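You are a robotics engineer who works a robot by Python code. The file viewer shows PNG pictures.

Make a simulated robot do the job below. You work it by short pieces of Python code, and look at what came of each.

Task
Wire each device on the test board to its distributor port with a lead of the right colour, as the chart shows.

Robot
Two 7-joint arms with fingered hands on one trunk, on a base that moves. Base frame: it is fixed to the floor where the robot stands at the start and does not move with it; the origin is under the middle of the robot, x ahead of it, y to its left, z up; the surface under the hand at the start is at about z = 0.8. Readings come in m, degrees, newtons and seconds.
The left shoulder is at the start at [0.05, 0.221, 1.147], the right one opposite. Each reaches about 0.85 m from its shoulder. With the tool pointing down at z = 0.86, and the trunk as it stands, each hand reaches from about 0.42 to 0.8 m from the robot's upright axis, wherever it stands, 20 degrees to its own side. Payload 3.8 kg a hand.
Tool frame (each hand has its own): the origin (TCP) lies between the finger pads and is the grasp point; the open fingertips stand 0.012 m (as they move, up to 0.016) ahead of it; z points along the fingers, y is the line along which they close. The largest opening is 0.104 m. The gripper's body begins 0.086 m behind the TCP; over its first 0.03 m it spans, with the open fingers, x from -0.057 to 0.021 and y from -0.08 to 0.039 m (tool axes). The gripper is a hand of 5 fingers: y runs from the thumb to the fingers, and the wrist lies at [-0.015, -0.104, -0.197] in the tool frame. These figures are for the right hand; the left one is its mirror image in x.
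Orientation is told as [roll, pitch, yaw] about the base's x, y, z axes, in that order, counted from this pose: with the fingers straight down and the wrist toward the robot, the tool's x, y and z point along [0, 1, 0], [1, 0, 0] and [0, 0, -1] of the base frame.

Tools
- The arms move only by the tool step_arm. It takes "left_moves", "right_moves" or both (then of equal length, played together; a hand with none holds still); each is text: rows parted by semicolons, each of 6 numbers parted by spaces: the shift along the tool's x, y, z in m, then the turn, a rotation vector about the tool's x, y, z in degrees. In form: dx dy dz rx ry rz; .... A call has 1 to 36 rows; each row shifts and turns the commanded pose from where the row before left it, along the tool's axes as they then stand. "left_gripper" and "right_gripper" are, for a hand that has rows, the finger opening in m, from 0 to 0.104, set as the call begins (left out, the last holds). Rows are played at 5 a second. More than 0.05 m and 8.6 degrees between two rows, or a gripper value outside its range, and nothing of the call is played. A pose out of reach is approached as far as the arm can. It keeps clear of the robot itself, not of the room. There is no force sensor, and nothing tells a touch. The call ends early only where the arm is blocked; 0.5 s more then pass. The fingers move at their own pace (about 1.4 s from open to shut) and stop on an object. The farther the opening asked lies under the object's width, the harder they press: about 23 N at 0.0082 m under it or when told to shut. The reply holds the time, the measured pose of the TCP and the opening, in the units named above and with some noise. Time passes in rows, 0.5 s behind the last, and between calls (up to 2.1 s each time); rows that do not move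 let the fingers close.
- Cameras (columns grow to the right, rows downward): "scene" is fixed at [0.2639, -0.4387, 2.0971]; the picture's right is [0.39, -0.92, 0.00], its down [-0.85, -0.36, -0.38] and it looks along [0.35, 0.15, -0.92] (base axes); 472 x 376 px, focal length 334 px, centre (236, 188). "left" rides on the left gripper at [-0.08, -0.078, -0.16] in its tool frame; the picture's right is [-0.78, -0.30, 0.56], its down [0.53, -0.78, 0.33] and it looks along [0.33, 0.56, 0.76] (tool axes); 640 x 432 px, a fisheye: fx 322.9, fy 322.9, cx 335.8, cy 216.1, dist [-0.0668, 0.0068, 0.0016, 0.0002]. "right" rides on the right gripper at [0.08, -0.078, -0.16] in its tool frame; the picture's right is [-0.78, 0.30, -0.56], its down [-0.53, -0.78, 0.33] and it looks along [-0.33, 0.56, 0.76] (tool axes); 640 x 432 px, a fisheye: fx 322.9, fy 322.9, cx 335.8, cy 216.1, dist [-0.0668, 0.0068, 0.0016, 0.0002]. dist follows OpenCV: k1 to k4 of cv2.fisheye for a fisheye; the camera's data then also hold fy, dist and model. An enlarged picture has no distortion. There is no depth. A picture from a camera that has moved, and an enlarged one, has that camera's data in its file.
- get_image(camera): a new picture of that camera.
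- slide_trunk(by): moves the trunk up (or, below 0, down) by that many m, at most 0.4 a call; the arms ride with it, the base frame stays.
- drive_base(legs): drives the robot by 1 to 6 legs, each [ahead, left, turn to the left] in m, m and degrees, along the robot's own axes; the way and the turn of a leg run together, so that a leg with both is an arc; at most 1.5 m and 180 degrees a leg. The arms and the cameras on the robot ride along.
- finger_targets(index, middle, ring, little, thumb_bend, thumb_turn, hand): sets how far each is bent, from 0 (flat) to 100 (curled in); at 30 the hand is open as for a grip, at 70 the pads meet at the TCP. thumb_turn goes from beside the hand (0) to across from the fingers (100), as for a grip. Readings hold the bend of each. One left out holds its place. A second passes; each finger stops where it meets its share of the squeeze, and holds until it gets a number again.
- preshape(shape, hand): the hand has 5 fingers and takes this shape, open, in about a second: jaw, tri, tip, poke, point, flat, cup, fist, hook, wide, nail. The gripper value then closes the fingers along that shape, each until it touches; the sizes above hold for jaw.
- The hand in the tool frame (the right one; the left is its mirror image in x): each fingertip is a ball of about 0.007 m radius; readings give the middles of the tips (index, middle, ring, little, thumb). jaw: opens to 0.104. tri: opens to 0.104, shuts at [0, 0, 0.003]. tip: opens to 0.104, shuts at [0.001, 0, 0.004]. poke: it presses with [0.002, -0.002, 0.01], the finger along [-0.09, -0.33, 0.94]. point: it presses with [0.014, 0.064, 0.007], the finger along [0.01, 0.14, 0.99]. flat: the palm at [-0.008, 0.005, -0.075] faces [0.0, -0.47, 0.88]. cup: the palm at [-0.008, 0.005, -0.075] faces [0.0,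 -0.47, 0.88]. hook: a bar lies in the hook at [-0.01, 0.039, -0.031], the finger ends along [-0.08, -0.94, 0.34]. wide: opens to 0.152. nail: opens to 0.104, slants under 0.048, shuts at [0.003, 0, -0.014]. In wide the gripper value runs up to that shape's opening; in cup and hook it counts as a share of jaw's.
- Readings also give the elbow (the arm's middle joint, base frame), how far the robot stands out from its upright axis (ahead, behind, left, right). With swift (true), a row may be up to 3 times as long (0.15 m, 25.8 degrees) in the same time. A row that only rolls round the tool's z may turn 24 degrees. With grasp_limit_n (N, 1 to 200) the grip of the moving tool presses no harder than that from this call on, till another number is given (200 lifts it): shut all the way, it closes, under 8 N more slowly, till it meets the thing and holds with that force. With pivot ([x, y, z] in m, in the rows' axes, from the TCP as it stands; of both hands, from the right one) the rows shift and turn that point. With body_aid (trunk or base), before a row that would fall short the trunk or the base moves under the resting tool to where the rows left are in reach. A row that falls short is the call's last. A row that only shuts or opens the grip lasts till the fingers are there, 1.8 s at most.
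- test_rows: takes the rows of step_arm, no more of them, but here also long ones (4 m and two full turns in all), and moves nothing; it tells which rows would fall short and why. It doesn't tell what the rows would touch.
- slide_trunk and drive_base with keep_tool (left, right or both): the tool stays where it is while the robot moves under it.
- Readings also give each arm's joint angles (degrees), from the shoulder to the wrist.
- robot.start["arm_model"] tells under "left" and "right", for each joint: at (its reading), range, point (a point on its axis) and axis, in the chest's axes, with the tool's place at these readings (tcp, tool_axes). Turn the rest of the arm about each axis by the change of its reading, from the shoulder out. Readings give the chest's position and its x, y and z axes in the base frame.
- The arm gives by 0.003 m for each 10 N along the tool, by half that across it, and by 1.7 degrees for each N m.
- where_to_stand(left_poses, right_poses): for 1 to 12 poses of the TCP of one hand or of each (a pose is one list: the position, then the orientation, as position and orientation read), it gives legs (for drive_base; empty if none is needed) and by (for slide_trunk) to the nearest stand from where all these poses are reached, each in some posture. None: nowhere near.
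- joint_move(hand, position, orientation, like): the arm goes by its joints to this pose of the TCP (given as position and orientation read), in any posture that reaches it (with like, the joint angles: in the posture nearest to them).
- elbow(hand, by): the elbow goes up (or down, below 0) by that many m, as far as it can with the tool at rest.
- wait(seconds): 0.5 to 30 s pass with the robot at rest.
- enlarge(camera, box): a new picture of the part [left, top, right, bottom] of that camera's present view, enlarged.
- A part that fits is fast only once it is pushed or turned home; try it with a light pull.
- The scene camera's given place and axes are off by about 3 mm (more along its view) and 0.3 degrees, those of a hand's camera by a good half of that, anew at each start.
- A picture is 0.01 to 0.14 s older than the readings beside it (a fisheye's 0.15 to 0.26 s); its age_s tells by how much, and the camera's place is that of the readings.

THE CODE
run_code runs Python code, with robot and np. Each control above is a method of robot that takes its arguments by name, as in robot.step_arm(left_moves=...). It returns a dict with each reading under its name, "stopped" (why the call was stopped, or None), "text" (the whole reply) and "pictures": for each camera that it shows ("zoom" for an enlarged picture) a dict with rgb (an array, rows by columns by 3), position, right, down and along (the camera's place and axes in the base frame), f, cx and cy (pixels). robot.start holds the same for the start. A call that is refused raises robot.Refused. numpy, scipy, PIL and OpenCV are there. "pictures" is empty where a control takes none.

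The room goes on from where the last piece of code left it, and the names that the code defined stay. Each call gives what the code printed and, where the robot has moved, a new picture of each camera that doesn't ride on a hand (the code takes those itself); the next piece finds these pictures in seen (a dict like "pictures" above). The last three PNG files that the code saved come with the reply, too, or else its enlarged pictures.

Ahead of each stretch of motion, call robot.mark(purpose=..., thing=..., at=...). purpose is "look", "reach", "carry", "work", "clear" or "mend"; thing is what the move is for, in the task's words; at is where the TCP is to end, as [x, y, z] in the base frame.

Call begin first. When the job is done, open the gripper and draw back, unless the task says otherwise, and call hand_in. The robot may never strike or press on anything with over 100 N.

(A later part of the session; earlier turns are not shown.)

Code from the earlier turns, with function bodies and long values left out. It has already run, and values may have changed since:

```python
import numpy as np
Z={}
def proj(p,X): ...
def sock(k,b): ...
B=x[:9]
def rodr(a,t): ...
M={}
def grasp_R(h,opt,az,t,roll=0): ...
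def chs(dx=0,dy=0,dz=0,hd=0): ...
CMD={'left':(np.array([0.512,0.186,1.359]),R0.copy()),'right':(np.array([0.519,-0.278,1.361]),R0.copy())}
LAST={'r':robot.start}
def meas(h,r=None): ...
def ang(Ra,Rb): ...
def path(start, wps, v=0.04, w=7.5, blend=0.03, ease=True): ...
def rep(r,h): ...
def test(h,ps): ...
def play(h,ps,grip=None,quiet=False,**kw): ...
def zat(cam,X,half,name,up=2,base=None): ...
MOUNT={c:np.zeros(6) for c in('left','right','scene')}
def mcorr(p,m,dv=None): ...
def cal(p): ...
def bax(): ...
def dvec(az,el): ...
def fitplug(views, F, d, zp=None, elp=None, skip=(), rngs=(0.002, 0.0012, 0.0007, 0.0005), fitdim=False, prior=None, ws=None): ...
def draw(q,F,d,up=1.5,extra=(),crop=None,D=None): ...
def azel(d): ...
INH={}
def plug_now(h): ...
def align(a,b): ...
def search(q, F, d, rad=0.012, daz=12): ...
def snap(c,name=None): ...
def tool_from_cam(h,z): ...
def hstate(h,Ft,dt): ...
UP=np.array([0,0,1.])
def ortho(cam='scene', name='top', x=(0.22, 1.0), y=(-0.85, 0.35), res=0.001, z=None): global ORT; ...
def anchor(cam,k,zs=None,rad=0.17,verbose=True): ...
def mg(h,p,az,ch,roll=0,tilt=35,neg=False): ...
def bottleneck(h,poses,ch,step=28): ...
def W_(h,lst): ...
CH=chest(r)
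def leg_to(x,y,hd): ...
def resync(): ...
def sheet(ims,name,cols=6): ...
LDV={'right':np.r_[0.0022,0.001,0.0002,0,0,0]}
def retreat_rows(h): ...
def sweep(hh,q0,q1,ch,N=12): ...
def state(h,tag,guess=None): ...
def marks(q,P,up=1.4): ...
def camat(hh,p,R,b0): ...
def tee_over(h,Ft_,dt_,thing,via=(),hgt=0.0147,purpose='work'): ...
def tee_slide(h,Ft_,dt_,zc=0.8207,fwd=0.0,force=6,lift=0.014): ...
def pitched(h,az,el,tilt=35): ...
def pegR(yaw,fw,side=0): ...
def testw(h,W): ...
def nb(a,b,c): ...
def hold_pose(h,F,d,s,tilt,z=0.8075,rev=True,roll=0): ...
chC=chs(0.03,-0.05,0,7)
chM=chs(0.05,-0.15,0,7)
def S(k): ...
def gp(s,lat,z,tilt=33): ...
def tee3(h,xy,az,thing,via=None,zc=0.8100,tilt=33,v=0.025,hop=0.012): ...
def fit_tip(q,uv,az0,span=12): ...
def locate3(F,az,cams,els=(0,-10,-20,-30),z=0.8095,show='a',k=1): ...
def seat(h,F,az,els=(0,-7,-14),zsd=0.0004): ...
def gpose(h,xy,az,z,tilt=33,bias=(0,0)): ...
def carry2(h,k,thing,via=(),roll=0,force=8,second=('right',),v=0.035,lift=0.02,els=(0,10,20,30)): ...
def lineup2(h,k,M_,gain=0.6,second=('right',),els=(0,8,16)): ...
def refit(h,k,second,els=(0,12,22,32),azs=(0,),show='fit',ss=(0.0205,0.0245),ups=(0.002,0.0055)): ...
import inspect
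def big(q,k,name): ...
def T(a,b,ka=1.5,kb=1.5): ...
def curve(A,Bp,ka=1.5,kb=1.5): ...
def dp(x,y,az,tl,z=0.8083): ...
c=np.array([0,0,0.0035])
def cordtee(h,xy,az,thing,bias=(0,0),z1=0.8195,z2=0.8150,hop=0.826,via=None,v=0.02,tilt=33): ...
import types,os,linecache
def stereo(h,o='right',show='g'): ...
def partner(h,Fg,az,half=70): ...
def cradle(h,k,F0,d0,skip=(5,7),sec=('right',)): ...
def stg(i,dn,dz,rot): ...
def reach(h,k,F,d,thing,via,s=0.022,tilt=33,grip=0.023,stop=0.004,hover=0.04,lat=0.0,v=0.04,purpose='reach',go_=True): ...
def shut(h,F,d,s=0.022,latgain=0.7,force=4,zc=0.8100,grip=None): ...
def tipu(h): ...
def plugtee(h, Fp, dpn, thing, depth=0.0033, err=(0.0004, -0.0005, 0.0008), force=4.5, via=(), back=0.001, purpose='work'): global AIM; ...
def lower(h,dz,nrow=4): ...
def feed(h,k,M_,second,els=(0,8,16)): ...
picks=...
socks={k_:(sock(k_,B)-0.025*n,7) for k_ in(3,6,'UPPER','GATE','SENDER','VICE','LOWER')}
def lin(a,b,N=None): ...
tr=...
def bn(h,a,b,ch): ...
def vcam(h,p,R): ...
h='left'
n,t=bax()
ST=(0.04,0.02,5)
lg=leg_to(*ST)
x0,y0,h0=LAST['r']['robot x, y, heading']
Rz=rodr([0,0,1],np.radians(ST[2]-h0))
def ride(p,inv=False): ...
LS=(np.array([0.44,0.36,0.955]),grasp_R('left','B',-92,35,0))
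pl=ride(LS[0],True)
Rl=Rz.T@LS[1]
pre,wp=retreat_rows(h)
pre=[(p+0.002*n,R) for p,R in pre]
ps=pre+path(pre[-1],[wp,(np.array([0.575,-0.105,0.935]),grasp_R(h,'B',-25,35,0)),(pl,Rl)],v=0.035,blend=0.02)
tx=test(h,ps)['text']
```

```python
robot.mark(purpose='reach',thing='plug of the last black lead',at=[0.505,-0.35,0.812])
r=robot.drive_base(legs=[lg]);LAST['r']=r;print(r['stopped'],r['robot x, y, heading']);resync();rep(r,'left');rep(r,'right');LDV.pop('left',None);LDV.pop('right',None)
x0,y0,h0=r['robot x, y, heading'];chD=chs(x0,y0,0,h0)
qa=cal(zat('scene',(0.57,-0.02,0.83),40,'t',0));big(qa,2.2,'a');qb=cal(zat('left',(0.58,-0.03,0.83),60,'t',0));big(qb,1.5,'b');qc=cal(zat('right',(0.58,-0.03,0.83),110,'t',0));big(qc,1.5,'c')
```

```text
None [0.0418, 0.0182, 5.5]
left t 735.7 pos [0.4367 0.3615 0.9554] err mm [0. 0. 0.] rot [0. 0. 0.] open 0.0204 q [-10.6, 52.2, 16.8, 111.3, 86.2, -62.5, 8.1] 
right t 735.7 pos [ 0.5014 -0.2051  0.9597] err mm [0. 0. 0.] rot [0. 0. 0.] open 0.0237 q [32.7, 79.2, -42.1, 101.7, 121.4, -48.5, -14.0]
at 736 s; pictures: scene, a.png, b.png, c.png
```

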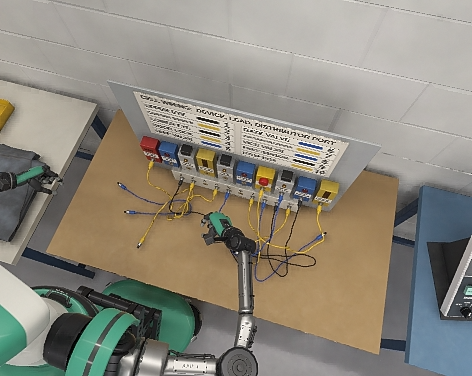

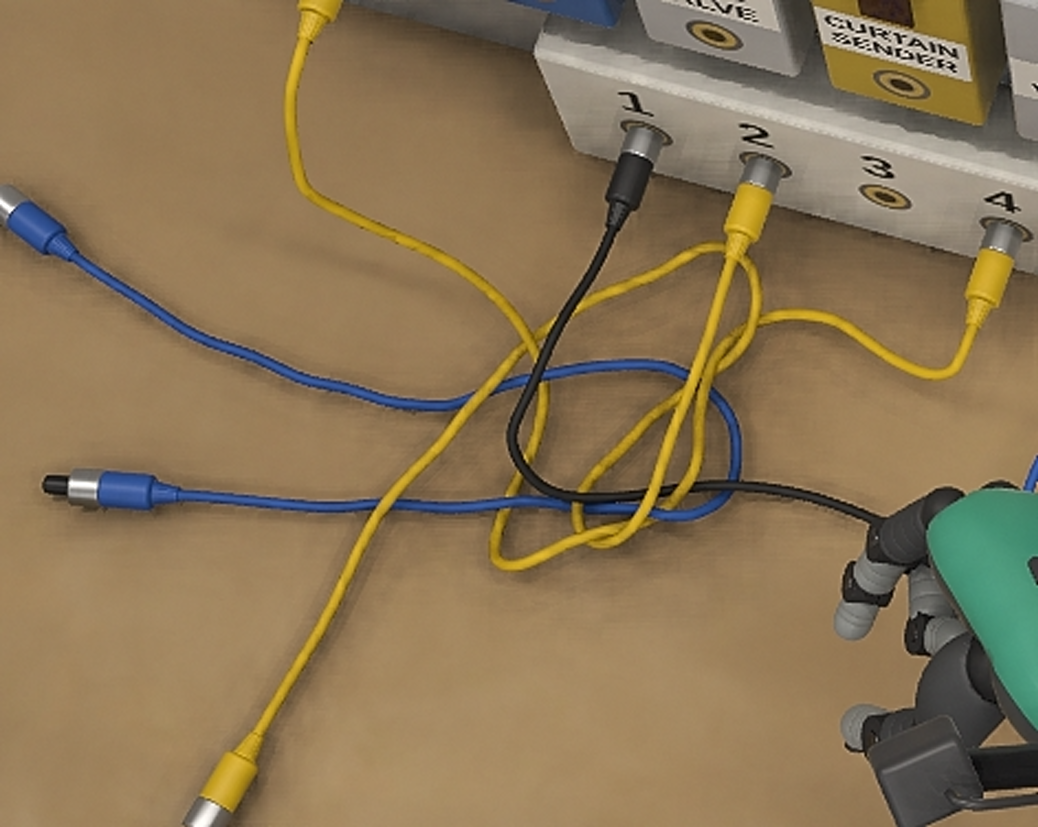

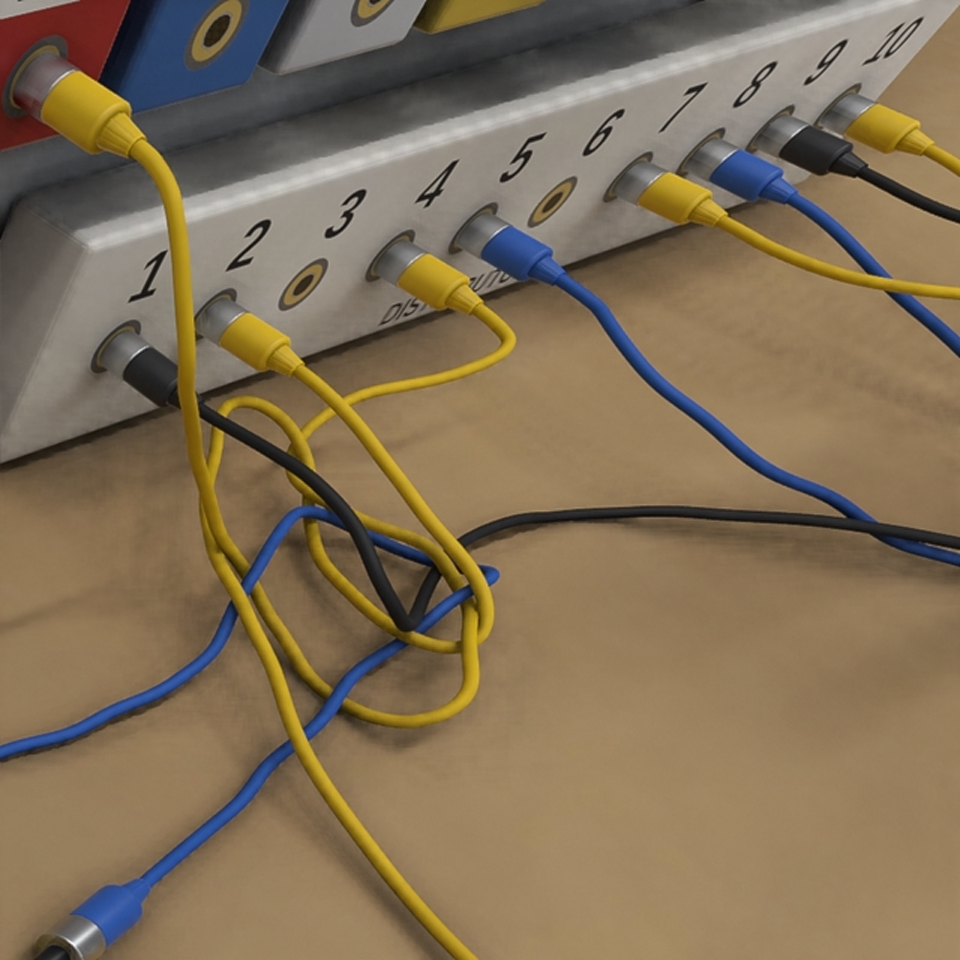

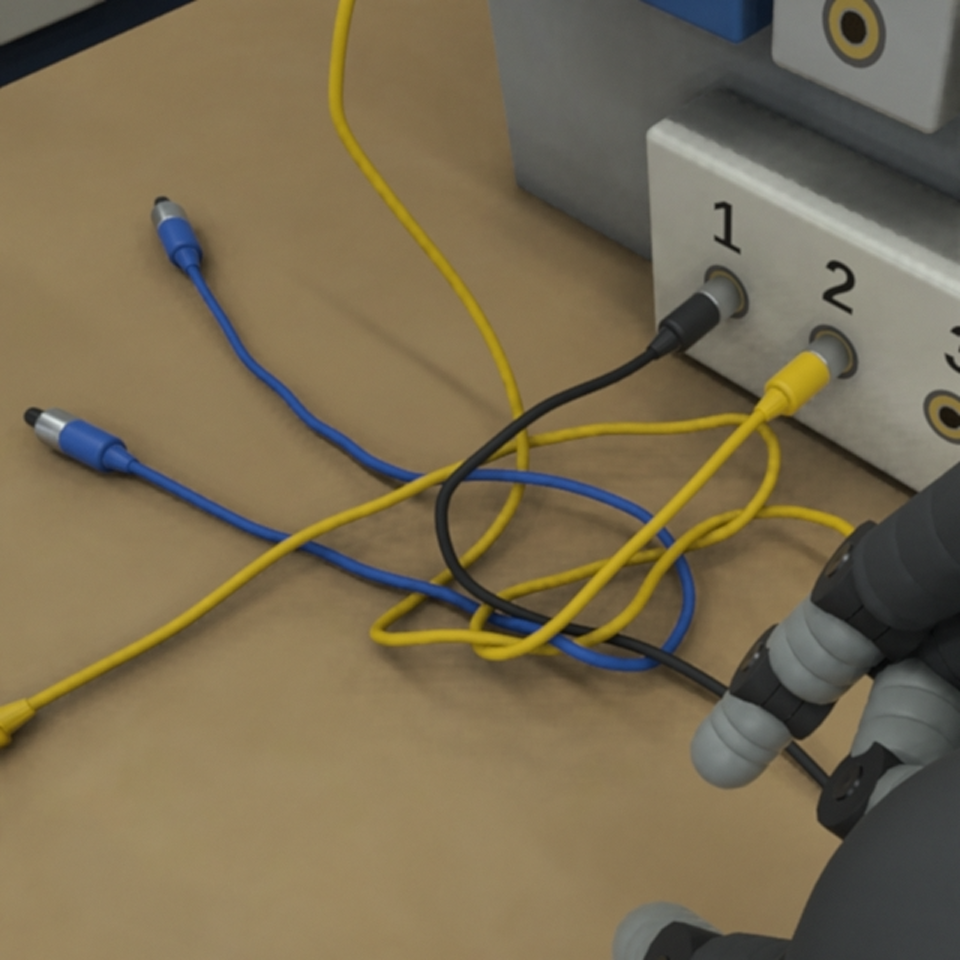

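```python
h='right';Rg=grasp_R(h,'B',95,28,0);ph=np.array([0.512,-0.343,0.875])
ps=path(CMD[h],[(np.array([0.505,-0.30,0.925]),grasp_R(h,'B',102,30,0)),(ph,Rg)],v=0.035,blend=0.02);tx=test(h,ps)['text'];print(len(ps),tx.split('\n')[0])
if tx.startswith('every'):
    robot.mark(purpose='reach',thing='plug of the last black lead',at=[0.505,-0.35,0.812])
    play(h,ps+[ps[-1]],grip=0.021)
    ortho('right','o',x=(0.44,0.60),y=(-0.42,-0.25),res=0.0002,z=0.8095);big(zat('left',(0.51,-0.36,0.83),24,'t',0),1.5,'b')
```

```text
6 every row is in reach
right t 737.3 pos [ 0.5122 -0.3465  0.8761] err mm [ 0.2 -3.5  1.1] rot [ 0.1 -0.3  0. ] open 0.0229 q [20.3, 90.2, -48.9, 95.3, 137.1, -23.4, -24.9]
at 737 s; pictures: scene, o.png, b.png
```

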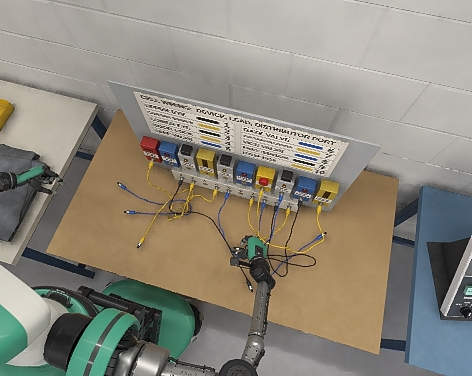

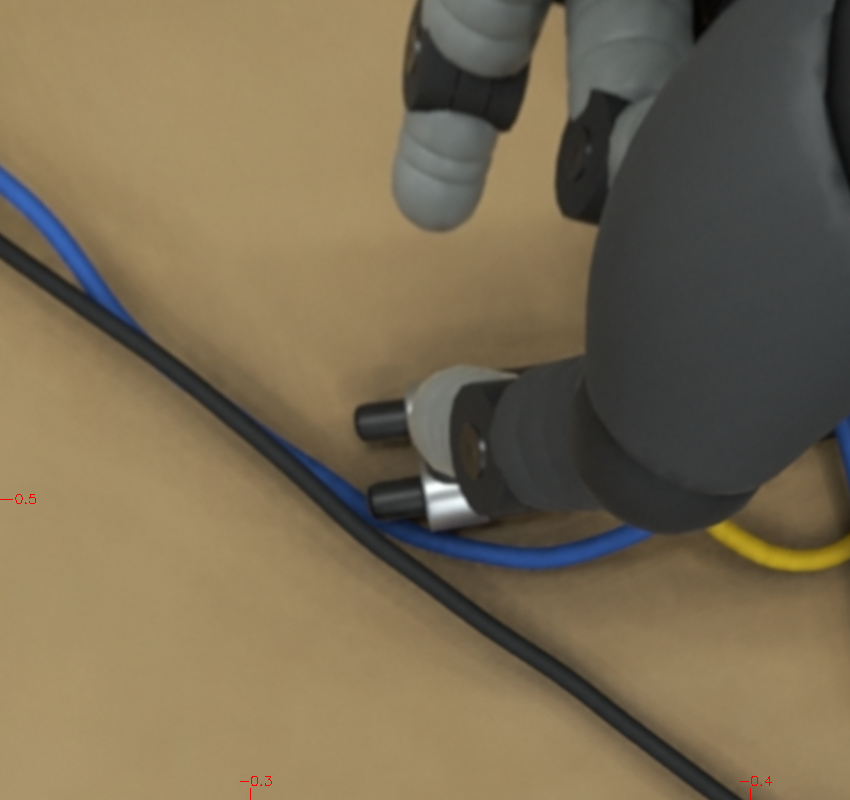

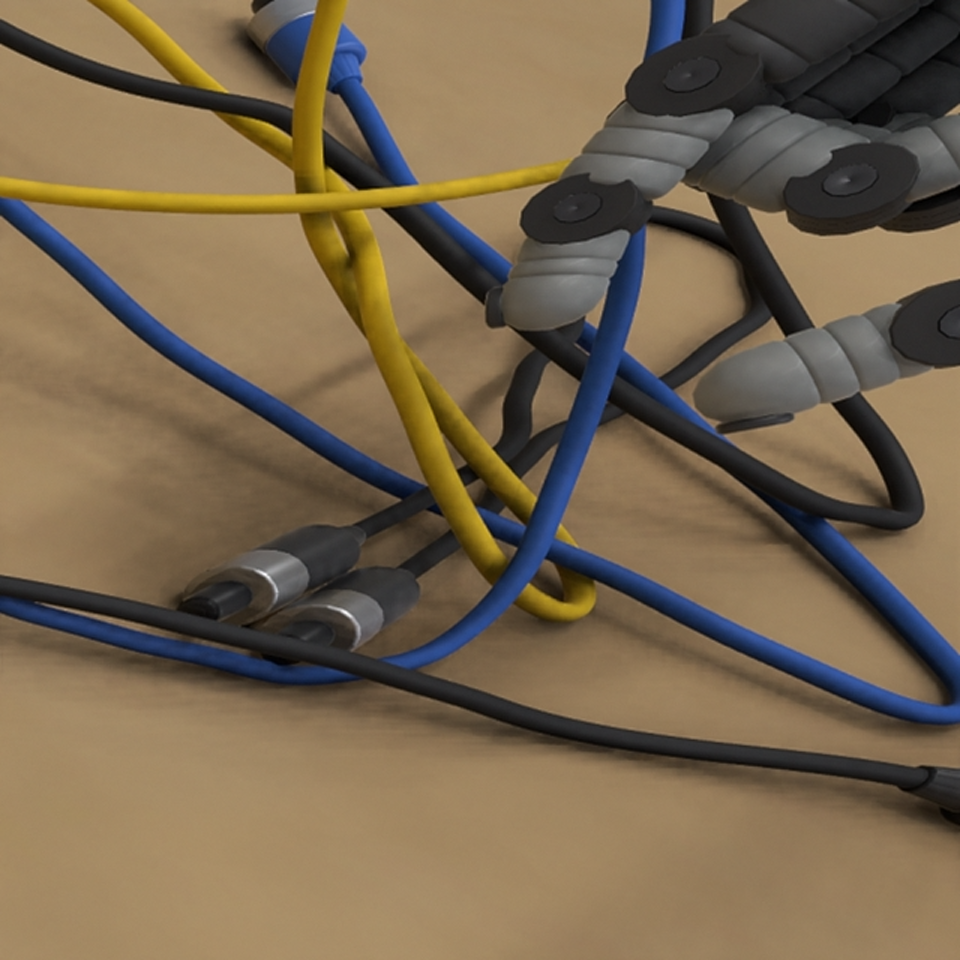

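```python
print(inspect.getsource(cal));print(MOUNT)
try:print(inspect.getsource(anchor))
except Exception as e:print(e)
for cam in('left','right'):
    zs=[zat(cam,sock(k_,B),45,'t',0) for k_ in(3,6,'GATE','VICE')]
    try:print(cam,anchor(cam,3,zs,rad=0.4))
    except Exception as e:print(cam,e)
    sheet([marks(cal(z),[sock(k_,B) for k_ in(3,6,'GATE','VICE','LOWER','SENDER','UPPER')],0.7) for z in zs],'s_'+cam,4)
```

```text
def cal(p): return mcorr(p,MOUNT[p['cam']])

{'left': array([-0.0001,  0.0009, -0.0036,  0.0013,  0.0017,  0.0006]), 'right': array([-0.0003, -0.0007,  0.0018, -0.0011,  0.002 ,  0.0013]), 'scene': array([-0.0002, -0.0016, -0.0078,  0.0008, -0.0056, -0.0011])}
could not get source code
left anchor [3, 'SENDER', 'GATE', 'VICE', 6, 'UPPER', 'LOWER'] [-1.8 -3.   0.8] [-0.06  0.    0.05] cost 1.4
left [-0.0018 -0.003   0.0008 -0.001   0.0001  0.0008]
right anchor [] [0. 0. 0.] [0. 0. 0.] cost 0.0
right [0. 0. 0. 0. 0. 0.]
at 737 s; pictures: s_left.png, s_right.png
```

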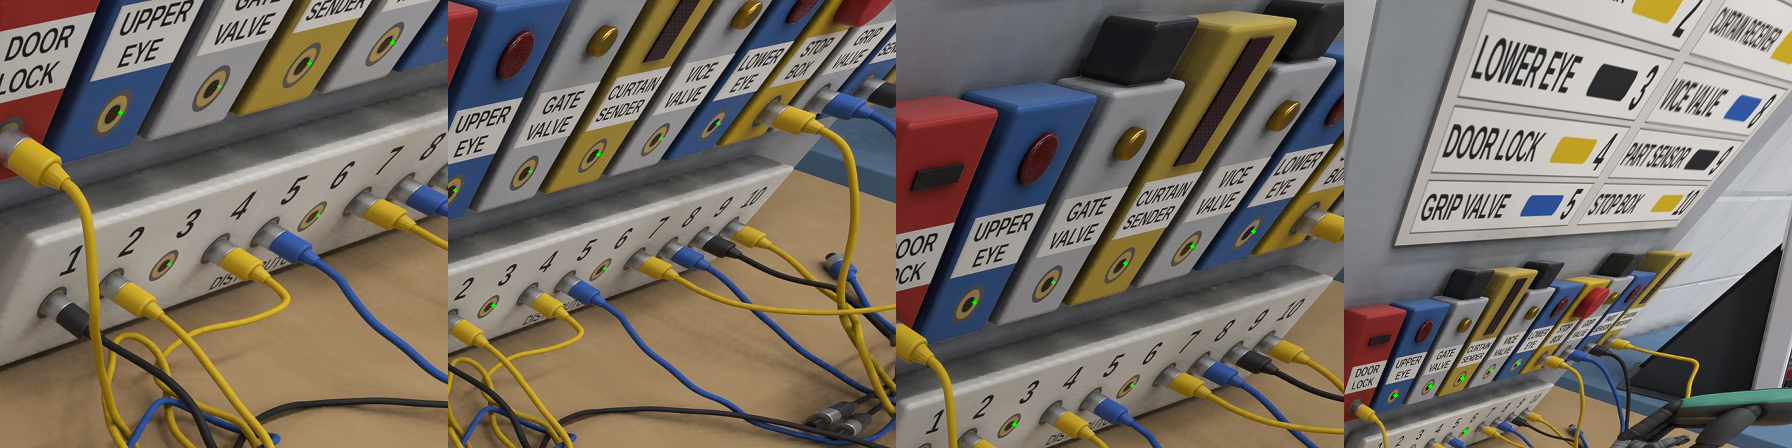

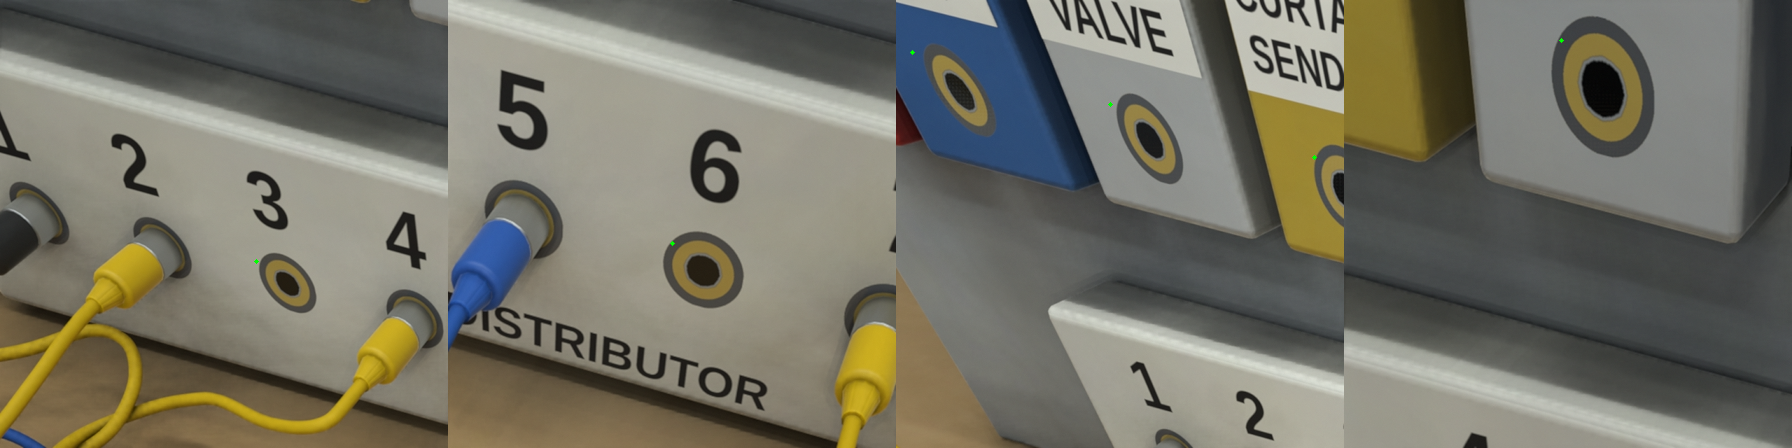

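```python
r=robot.wait(seconds=0.5);LAST['r']=r;rep(r,'right')
zs=[zat('right',sock(k_,B),45,'t',0) for k_ in(3,6,'GATE','VICE')];print(anchor('right',3,zs,rad=0.4))
ortho('right','o',x=(0.44,0.60),y=(-0.42,-0.25),res=0.0002,z=0.8095)
```

```text
right t 737.8 pos [ 0.5119 -0.3462  0.8761] err mm [-0.1 -3.2  1.1] rot [ 0.  -0.4 -0.1] open 0.0229 q [20.3, 90.2, -48.9, 95.4, 136.8, -23.3, -24.6] 
right anchor [3, 'SENDER', 'GATE', 'VICE', 6] [0.9 1.7 0.6] [-0.07  0.07 -0.07] cost 1.6
[ 0.0009  0.0017  0.0006 -0.0012  0.0012 -0.0012]
at 738 s; pictures: scene, o.png
```

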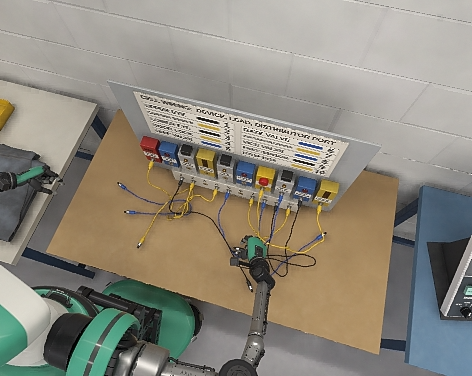

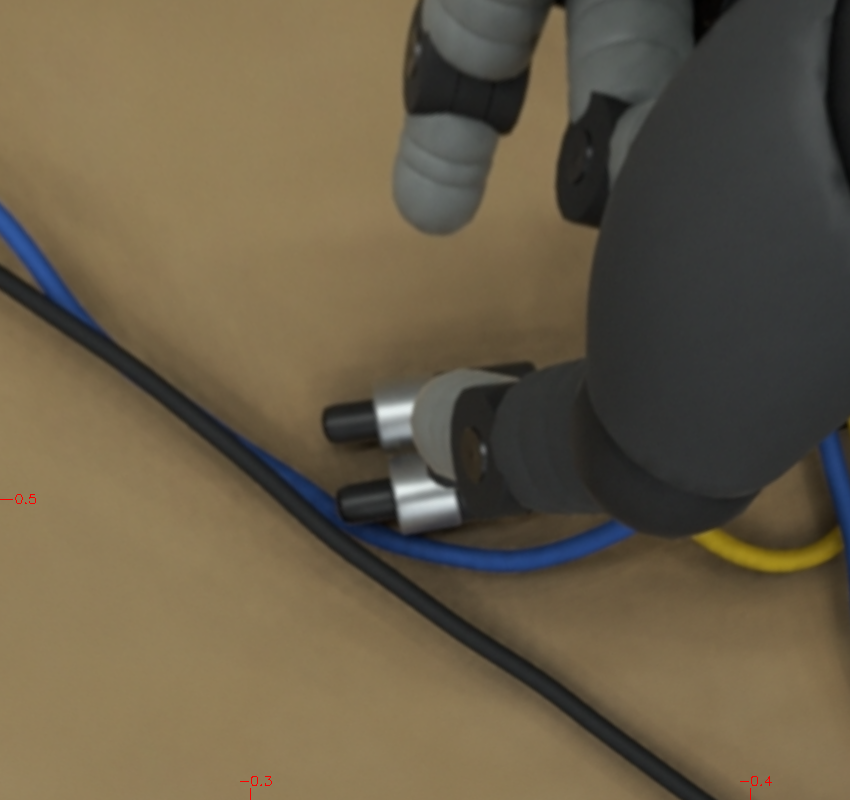

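```python
h='right';z=zat(h,(0.51,-0.34,0.81),50,'t',0);pc,Rc=tool_from_cam(h,z);off=pc-CMD[h][0];print('cam-cmd',off)
d=dvec(np.radians(96.7),0);F=np.array([0.5164,-0.3252,0.8095]);G=F-0.022*d;rt=np.array([d[1],-d[0],0]);Rg=grasp_R(h,'B',96.7,29,0)
def at(lat,zz):return np.r_[(G+lat*rt)[:2]-0.7*off[:2],zz]-Rg@c,Rg
ps=path(CMD[h],[at(0.012,0.840),at(0.012,0.826)],v=0.02,ease=False)+[at(0.012,0.8222),at(0.0105,0.8205),at(0.008,0.818),at(0.0055,0.8145),at(0.004,0.8115)]
tx=test(h,ps)['text'];print(len(ps),tx.split('\n')[0])
play(h,ps+[ps[-1]]*2,grip=0.026);F,d=seat(h,F,96.7,els=(0,));big(zat('left',(0.51,-0.36,0.82),20,'t',0),1.5,'b');ortho('right','o',x=(0.44,0.58),y=(-0.41,-0.27),res=0.0002,z=0.8095)
```

```text
cam-cmd [-0.0006 -0.0009  0.0005]
8 every row is in reach
right t 740.3 pos [ 0.5255 -0.3504  0.8187] err mm [ 1.9 -2.8  4.1] rot [-0.1  0.1 -0.2] open 0.0269 q [19.6, 78.1, -47.1, 82.4, 134.7, -28.5, -31.4] 
open: s 22.5 up -3.0 lat -7.5 | pitch 0.1 yaw 0.3 | F(d,u,y) [24.5 -5.8 -7.4] ql 0.68 [ 0.5144 -0.325   0.8092] [96.5 -5.9] tcp [ 0.5245 -0.3477  0.8176]
at 743 s; pictures: scene, g.png, b.png, o.png
```

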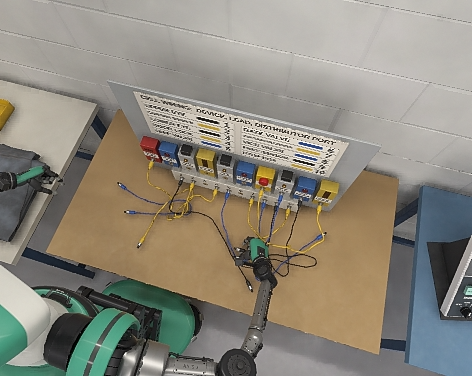

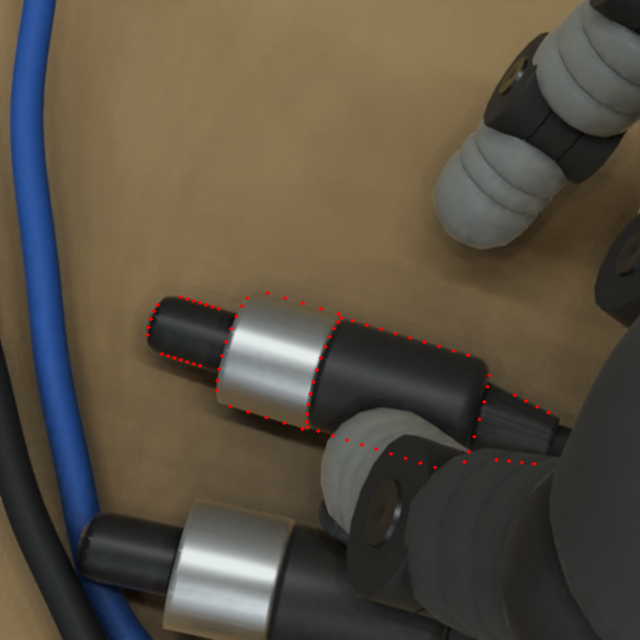

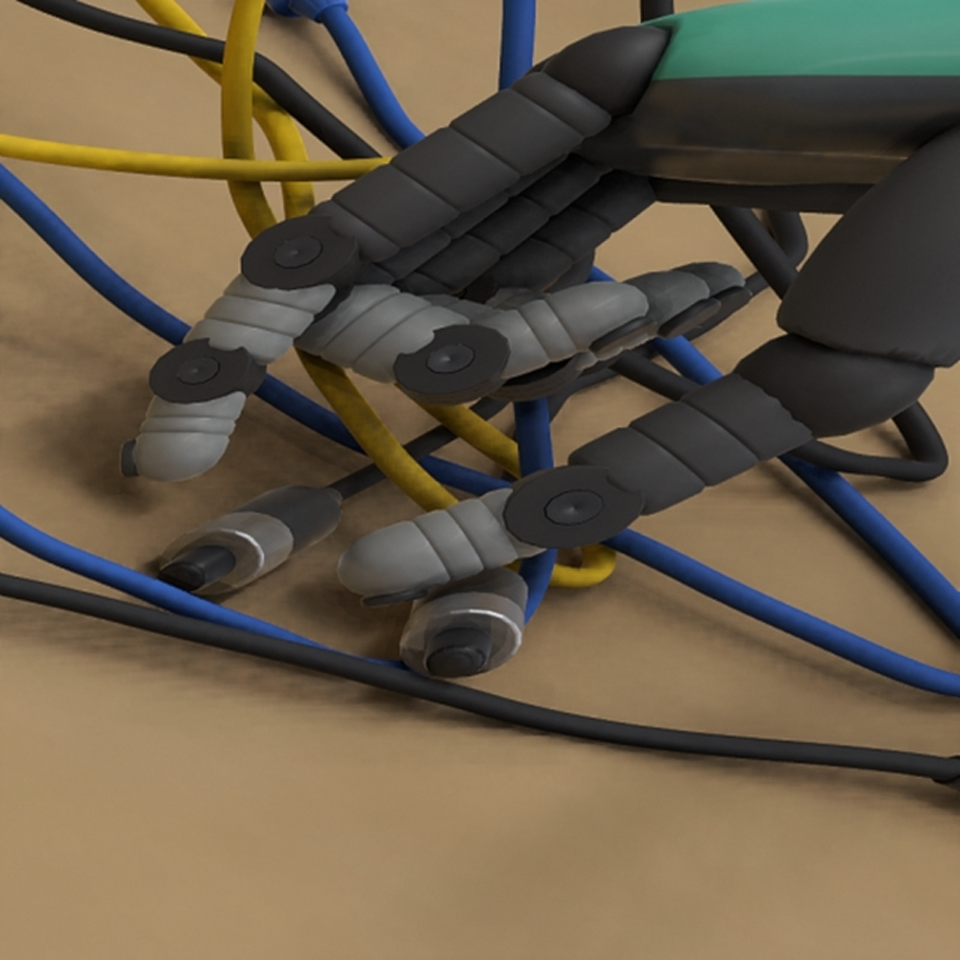

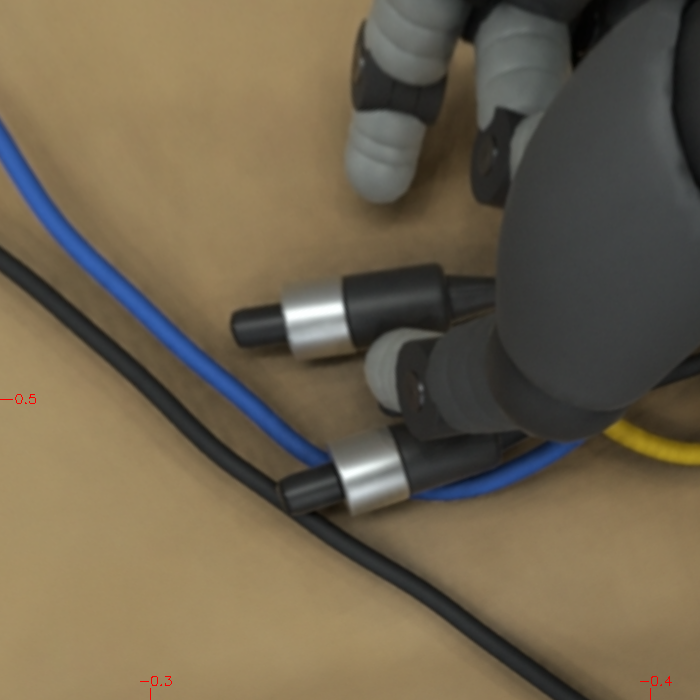

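```python
p0,Ra=CMD[h];ps=[(p0+0.004*rt+0.001*UP,Ra),(p0+0.008*rt-0.0015*UP,Ra),(p0+0.009*rt-0.0035*UP,Ra)]
play(h,ps+[ps[-1]]*2,grip=0.022);F,d=seat(h,F+0.006*rt,96.5,els=(0,));big(zat('left',(0.51,-0.36,0.82),20,'t',0),1.5,'b')
```

```text
right t 746.4 pos [ 0.5328 -0.3482  0.8122] err mm [ 0.3 -1.6  1.1] rot [-0.   0.2 -0.1] open 0.018 q [21.3, 75.7, -47.6, 80.2, 132.3, -29.4, -30.3] 
open: s 18.6 up 0.7 lat -2.4 | pitch 7.0 yaw 12.5 | F(d,u,y) [20.5  0.2  1.6] ql 0.33 [ 0.5318 -0.3249  0.8093] [84.1  1.2] tcp [ 0.5326 -0.3454  0.8112]
at 748 s; pictures: scene, g.png, b.png
```

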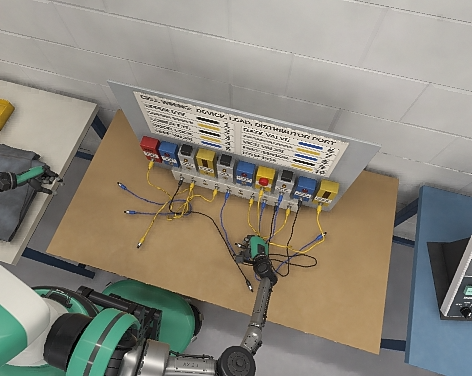

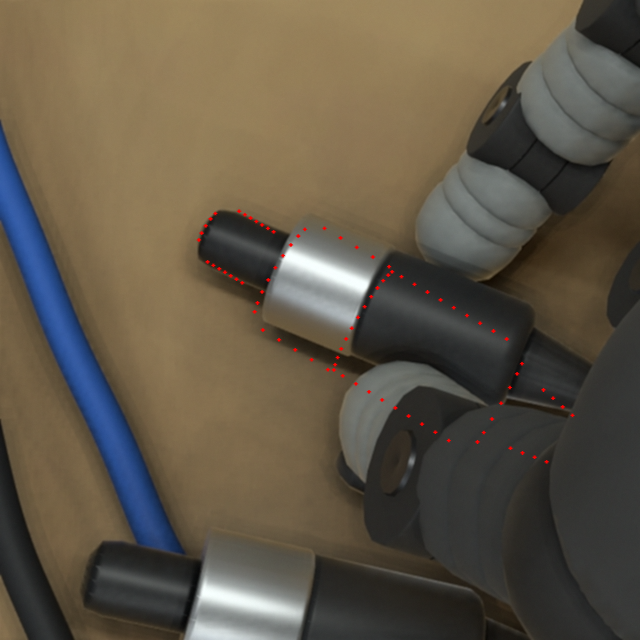

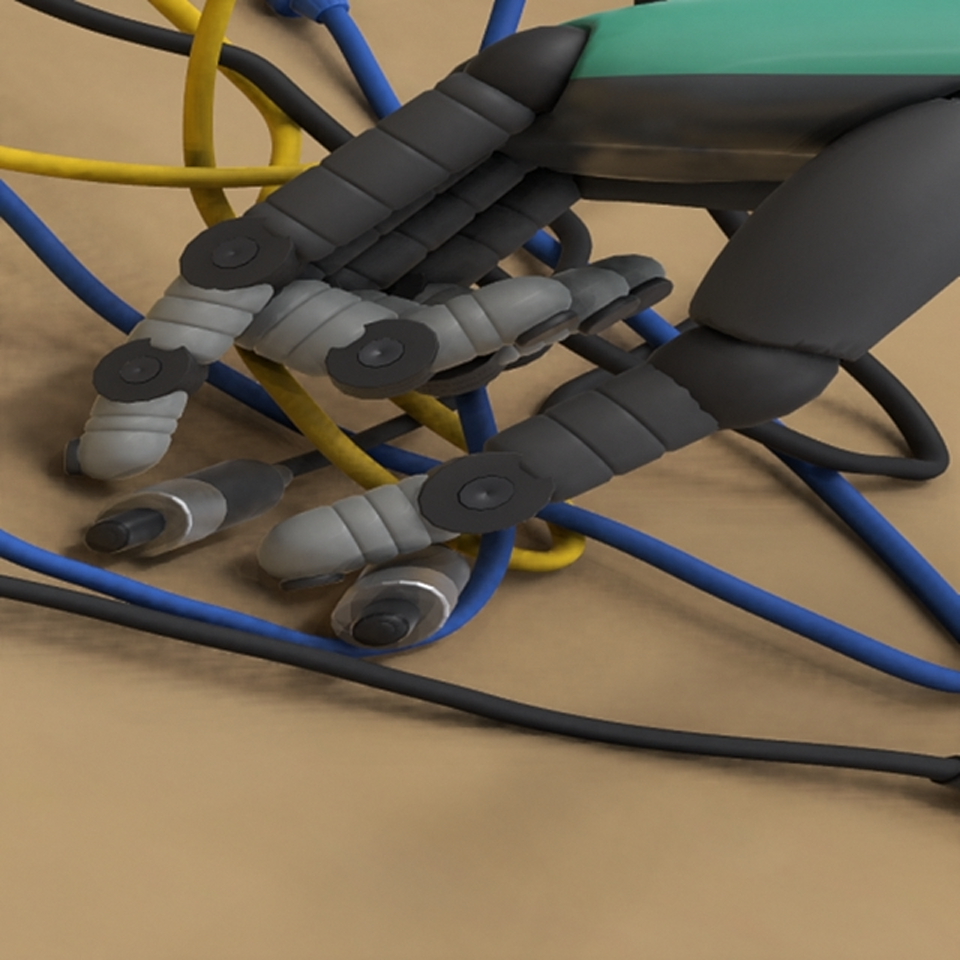

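```python
p0,Ra=CMD[h];Rg=grasp_R(h,'B',88,30,0);d=dvec(np.radians(85),0);p1=p0+Ra@c-Rg@c-0.0025*d;p1[2]=0.8100
play(h,[(p1+0.001*UP,Rg@rodr([0,0,1],0)) if ang(Ra,Rg)<8.5 else path(CMD[h],[(p1,Rg)],w=5,ease=False)[0],(p1,Rg)],quiet=True);play(h,[(p1,Rg)]*3,grip=0.0,grasp_limit_n=4,quiet=True)
p,R=meas(h);F0=p+R@c+0.0215*d+0.001*UP;INH[h]=(R.T@(F0-p),R.T@d);im=state(h,'closed');print('tipu',tipu(h))
ortho('right','o',x=(0.44,0.58),y=(-0.41,-0.27),res=0.0002,z=0.8105);sheet([im],'g');big(zat('left',(0.51,-0.35,0.815),14,'t',0),1.5,'b')
```

```text
closed s 21.3 up 3.9 lat -2.9 | pitch 0.4 yaw -2.8 | F(d,u,y) [23.2  1.2 -3.9] ql 0.60 z 0.8123 cmd 0.8100 [0.0004 0.0108 0.0059] [ 0.0011 -0.0136  0.0031]
tipu -0.0003889697170257069
at 753 s; pictures: scene, o.png, g.png, b.png
```

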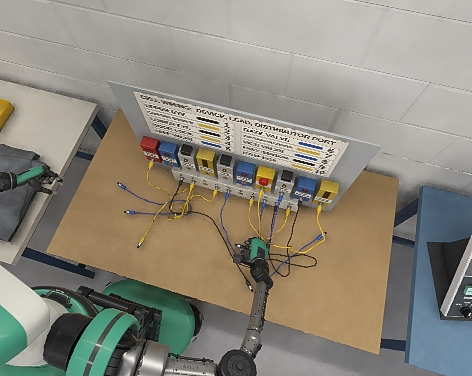

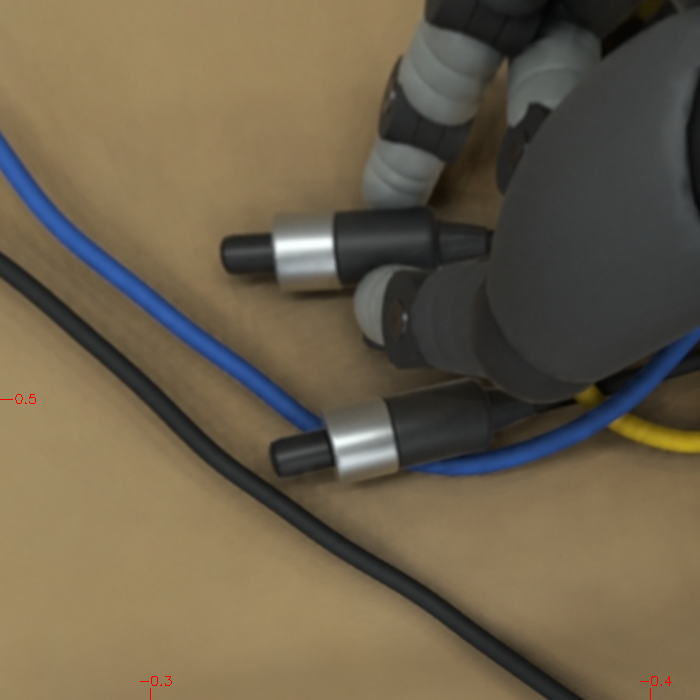

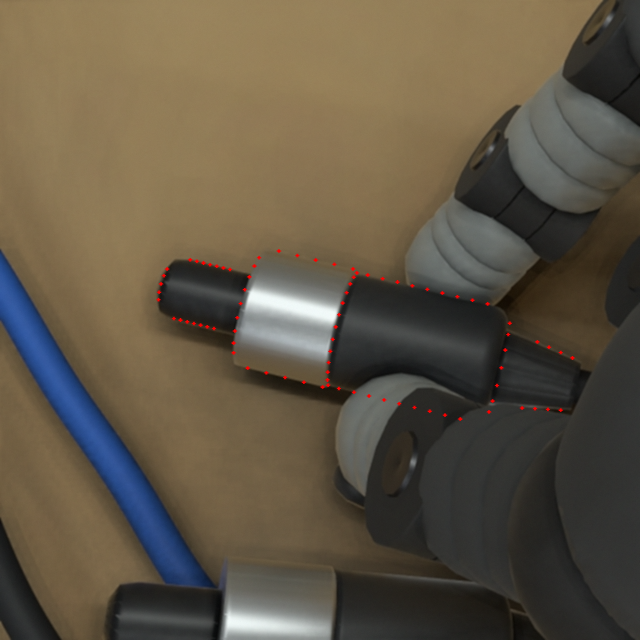

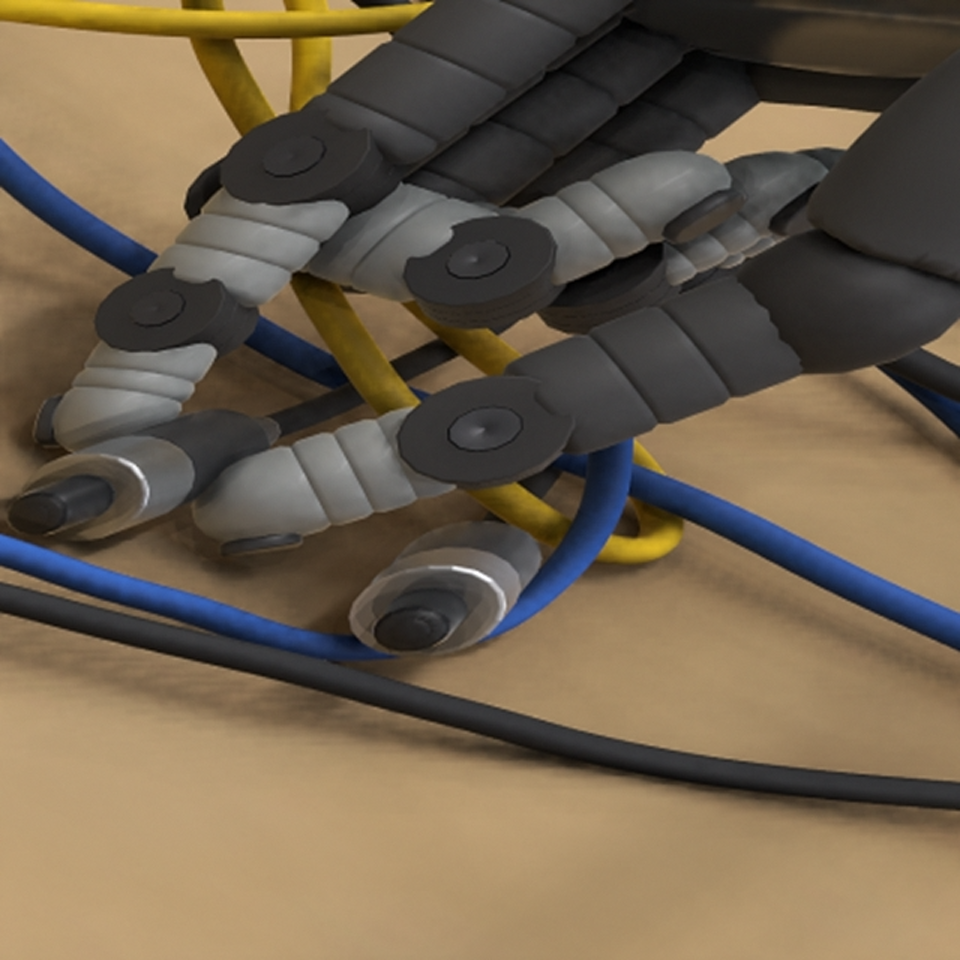

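```python
def two(h,o,F0,d0,els=(0,),skip=(5,7),half=66,show=None):
    # stereo fit in the frame of hand h's camera; the other camera is tied to it by the sockets
    G_=F0-0.014*d0;za=zat(h,G_,half,'t',0);va=cal(za);base=snap(o)[0];hf=max(12,np.max([np.abs(proj(base,G_+0.04*v)-proj(base,G_)).max() for v in np.eye(3)]))
    zb=zat(o,G_,hf,'t2',0,base);vb=mcorr(zb,MOUNT[o],DV[o]);vb=dict(vb);vb['position']=vb['position']-DV[h][:3];best=None
    for dz in(-0.002,0.002):
        for el in els:
            o_=fitplug([va,vb],F0+dz*UP,dvec(np.radians(azel(d0)[0]),np.radians(el)),skip=skip,rngs=(0.003,0.002,0.001,0.0006))
            if best is None or o_[2]>best[2]:best=o_
    F_,d_,ql=best;print('F',F_,azel(d_),'ql %.2f'%ql,'z22 %.4f'%(F_-0.022*d_)[2]);return F_,d_,[draw(v,F_,d_,640/v['rgb'].shape[0]) for v in(va,vb)]
DV={'left':np.array([-0.0018,-0.003,0.0008,-0.001,0.0001,0.0008]),'right':np.array([0.0009,0.0017,0.0006,0,0,0])}
Fo,do,i1=two('right','left',*plug_now('right'),els=(0,));Fp,dpn,i2=two('right','left',np.array([0.490,-0.336,0.813]),dvec(np.radians(101),0),els=(0,8));sheet(i1+i2,'g',4)
pc,Rc=tool_from_cam(h,Z['h0']);print(hstate(h,Rc.T@(Fo-pc),Rc.T@do))
```

```text
F [ 0.5297 -0.3256  0.809 ] [91.1 -2.7] ql 0.34 z22 0.8101
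F [ 0.4894 -0.3363  0.8143] [100.1   4.7] ql 0.40 z22 0.8125
s 22.0 up 1.5 lat -2.7 | pitch 2.4 yaw -2.9 | F(d,u,y) [23.7 -0.4 -3.8]
at 753 s; pictures: g.png
```

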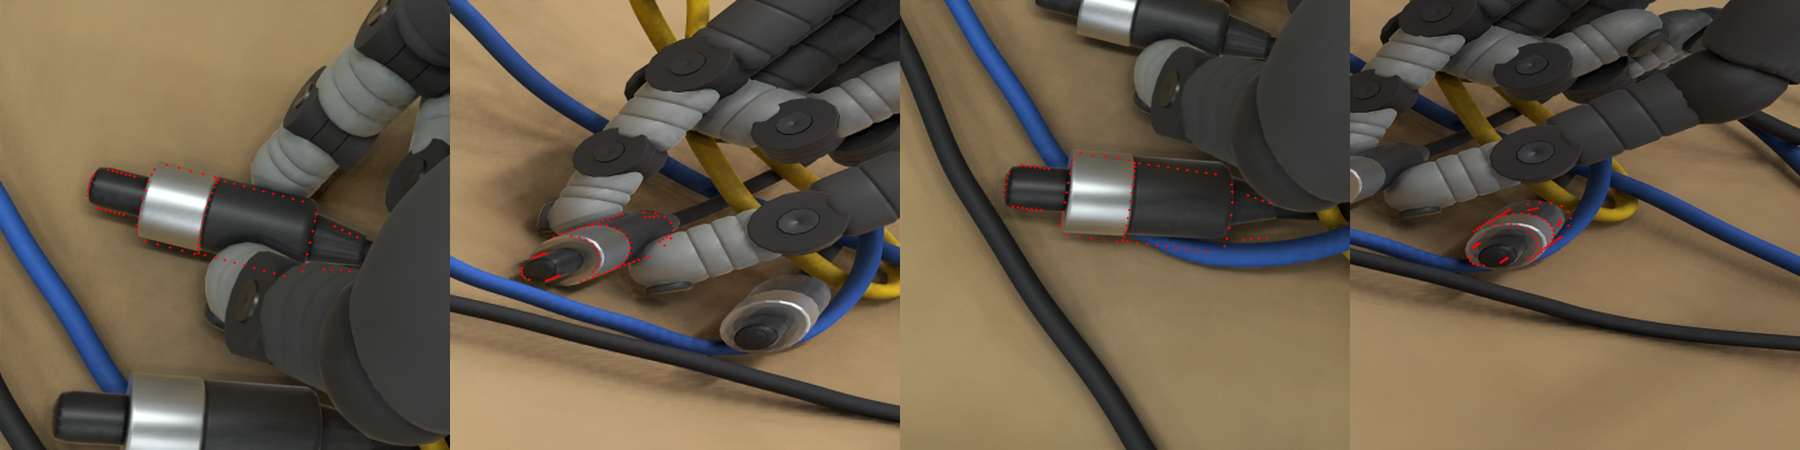

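```python
def flatfit(h,F0,az,z=0.8095,el=0,half=66,skip=()):
    d0=dvec(np.radians(az),np.radians(el));zz=zat(h,np.r_[F0[:2],z]-0.014*d0,half,'t',0);q=cal(zz);F1,d1=search(q,np.r_[F0[:2],z],d0,0.005,8)
    F1,d1,ql=fitplug([q],F1,d1,skip=skip,zp=(z,0.0001),elp=(np.radians(el),0.005),rngs=(0.001,0.0007,0.0005));print('fit',F1,azel(d1),'ql %.2f'%ql);return F1,d1,draw(q,F1,d1,1)
def plugtee(h,Fo,do,Fp,dp_,thing,depth=0.0036,err=(0.0,-0.0005,0.0008),force=4.5,via=(),back=0.001,purpose='work',s=0.022,clear=0.006):
    # from a plug pinched on the table (Fo,do): onto a partner plug (Fp,dp_), then the fingers slide lower
    pm,Rm=meas(h);pc,Rc=tool_from_cam(h,Z['t']);p0,Ra=CMD[h]
    a0,a1=azel(do),azel(dp_);Rz=rodr([0,0,1],np.radians(a1[0]-a0[0]));Rz=align(Rz@do,dp_)@Rz;Rg=Rz@Ra
    tm=Fp-back*dp_+Rz@(pc-Fo)+(pm-pc)+(0.0143+0.7*tipu(h))*UP;tc=tm-np.array(err);L=np.linalg.norm((tc-p0)[:2]);top=tc[2]+clear
    a=np.r_[p0[:2]+(tc-p0)[:2]*min(0.15,0.005/L),top]
    ps=[(np.r_[p0[:2],pm[2]+0.008],Ra)]+path((np.r_[p0[:2],pm[2]+0.008],Ra),[(a,Ra)],v=0.02,ease=False)+path((a,Ra),list(via)+[(np.r_[tc[:2],top],Rg)],v=0.024,w=8,ease=False)+[(tc+0.004*UP,Rg)]
    tx=test(h,ps)['text']
    if not tx.startswith('every'):print(tx);return
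    robot.mark(purpose=purpose,thing=thing+', rested on another plug to grip it deeper',at=tc.tolist())
    r=play(h,ps,grip=0.0,grasp_limit_n=force,quiet=True);e=meas(h)[0]-CMD[h][0];p=tm-e*[0.9,0.9,0];print('err',e,len(ps))
    global AIM;AIM=tm[2]-depth;p2=np.r_[p[:2],AIM-0.001]
    play(h,[(p,Rg),(p2,Rg)]+[(p2,Rg)]*4,grip=0.0,grasp_limit_n=1.0,quiet=True);print('aim z %.4f'%AIM,'off',meas(h)[0]-tm)
    im=state(h,'slid');print('tips u %.1f'%(tipu(h)*1e3));sheet([im],'g')
Fo,do,i1=flatfit(h,Fo,91,z=0.8092,skip=(5,7));Fp,dpn,i2=flatfit(h,Fp,100,z=0.8137,el=8);sheet([i1,i2],'a',2)
plugtee(h,Fo,do,Fp,dpn,'plug of the last black lead',depth=0.0042,err=(0.0005,-0.002,0.001));big(zat('left',(0.50,-0.35,0.825),14,'t',0),1.5,'b')
```

```text
fit [ 0.5301 -0.3254  0.8092] [92.4 -0.4] ql 0.36
fit [ 0.4891 -0.336   0.8137] [98.2  8.1] ql 0.38
err [ 0.0013 -0.0015  0.0016] 5
aim z 0.8229 off [ 0.0003 -0.0007 -0.0031]
slid s 21.2 up 3.2 lat -2.1 | pitch 3.1 yaw -10.6 | F(d,u,y) [22.3  1.5 -6. ] ql 0.54 z 0.8240 cmd 0.8219 [0.0018 0.0121 0.0055] [-0.0011 -0.0132  0.0043]
tips u -0.9
at 756 s; pictures: scene, a.png, g.png, b.png
```

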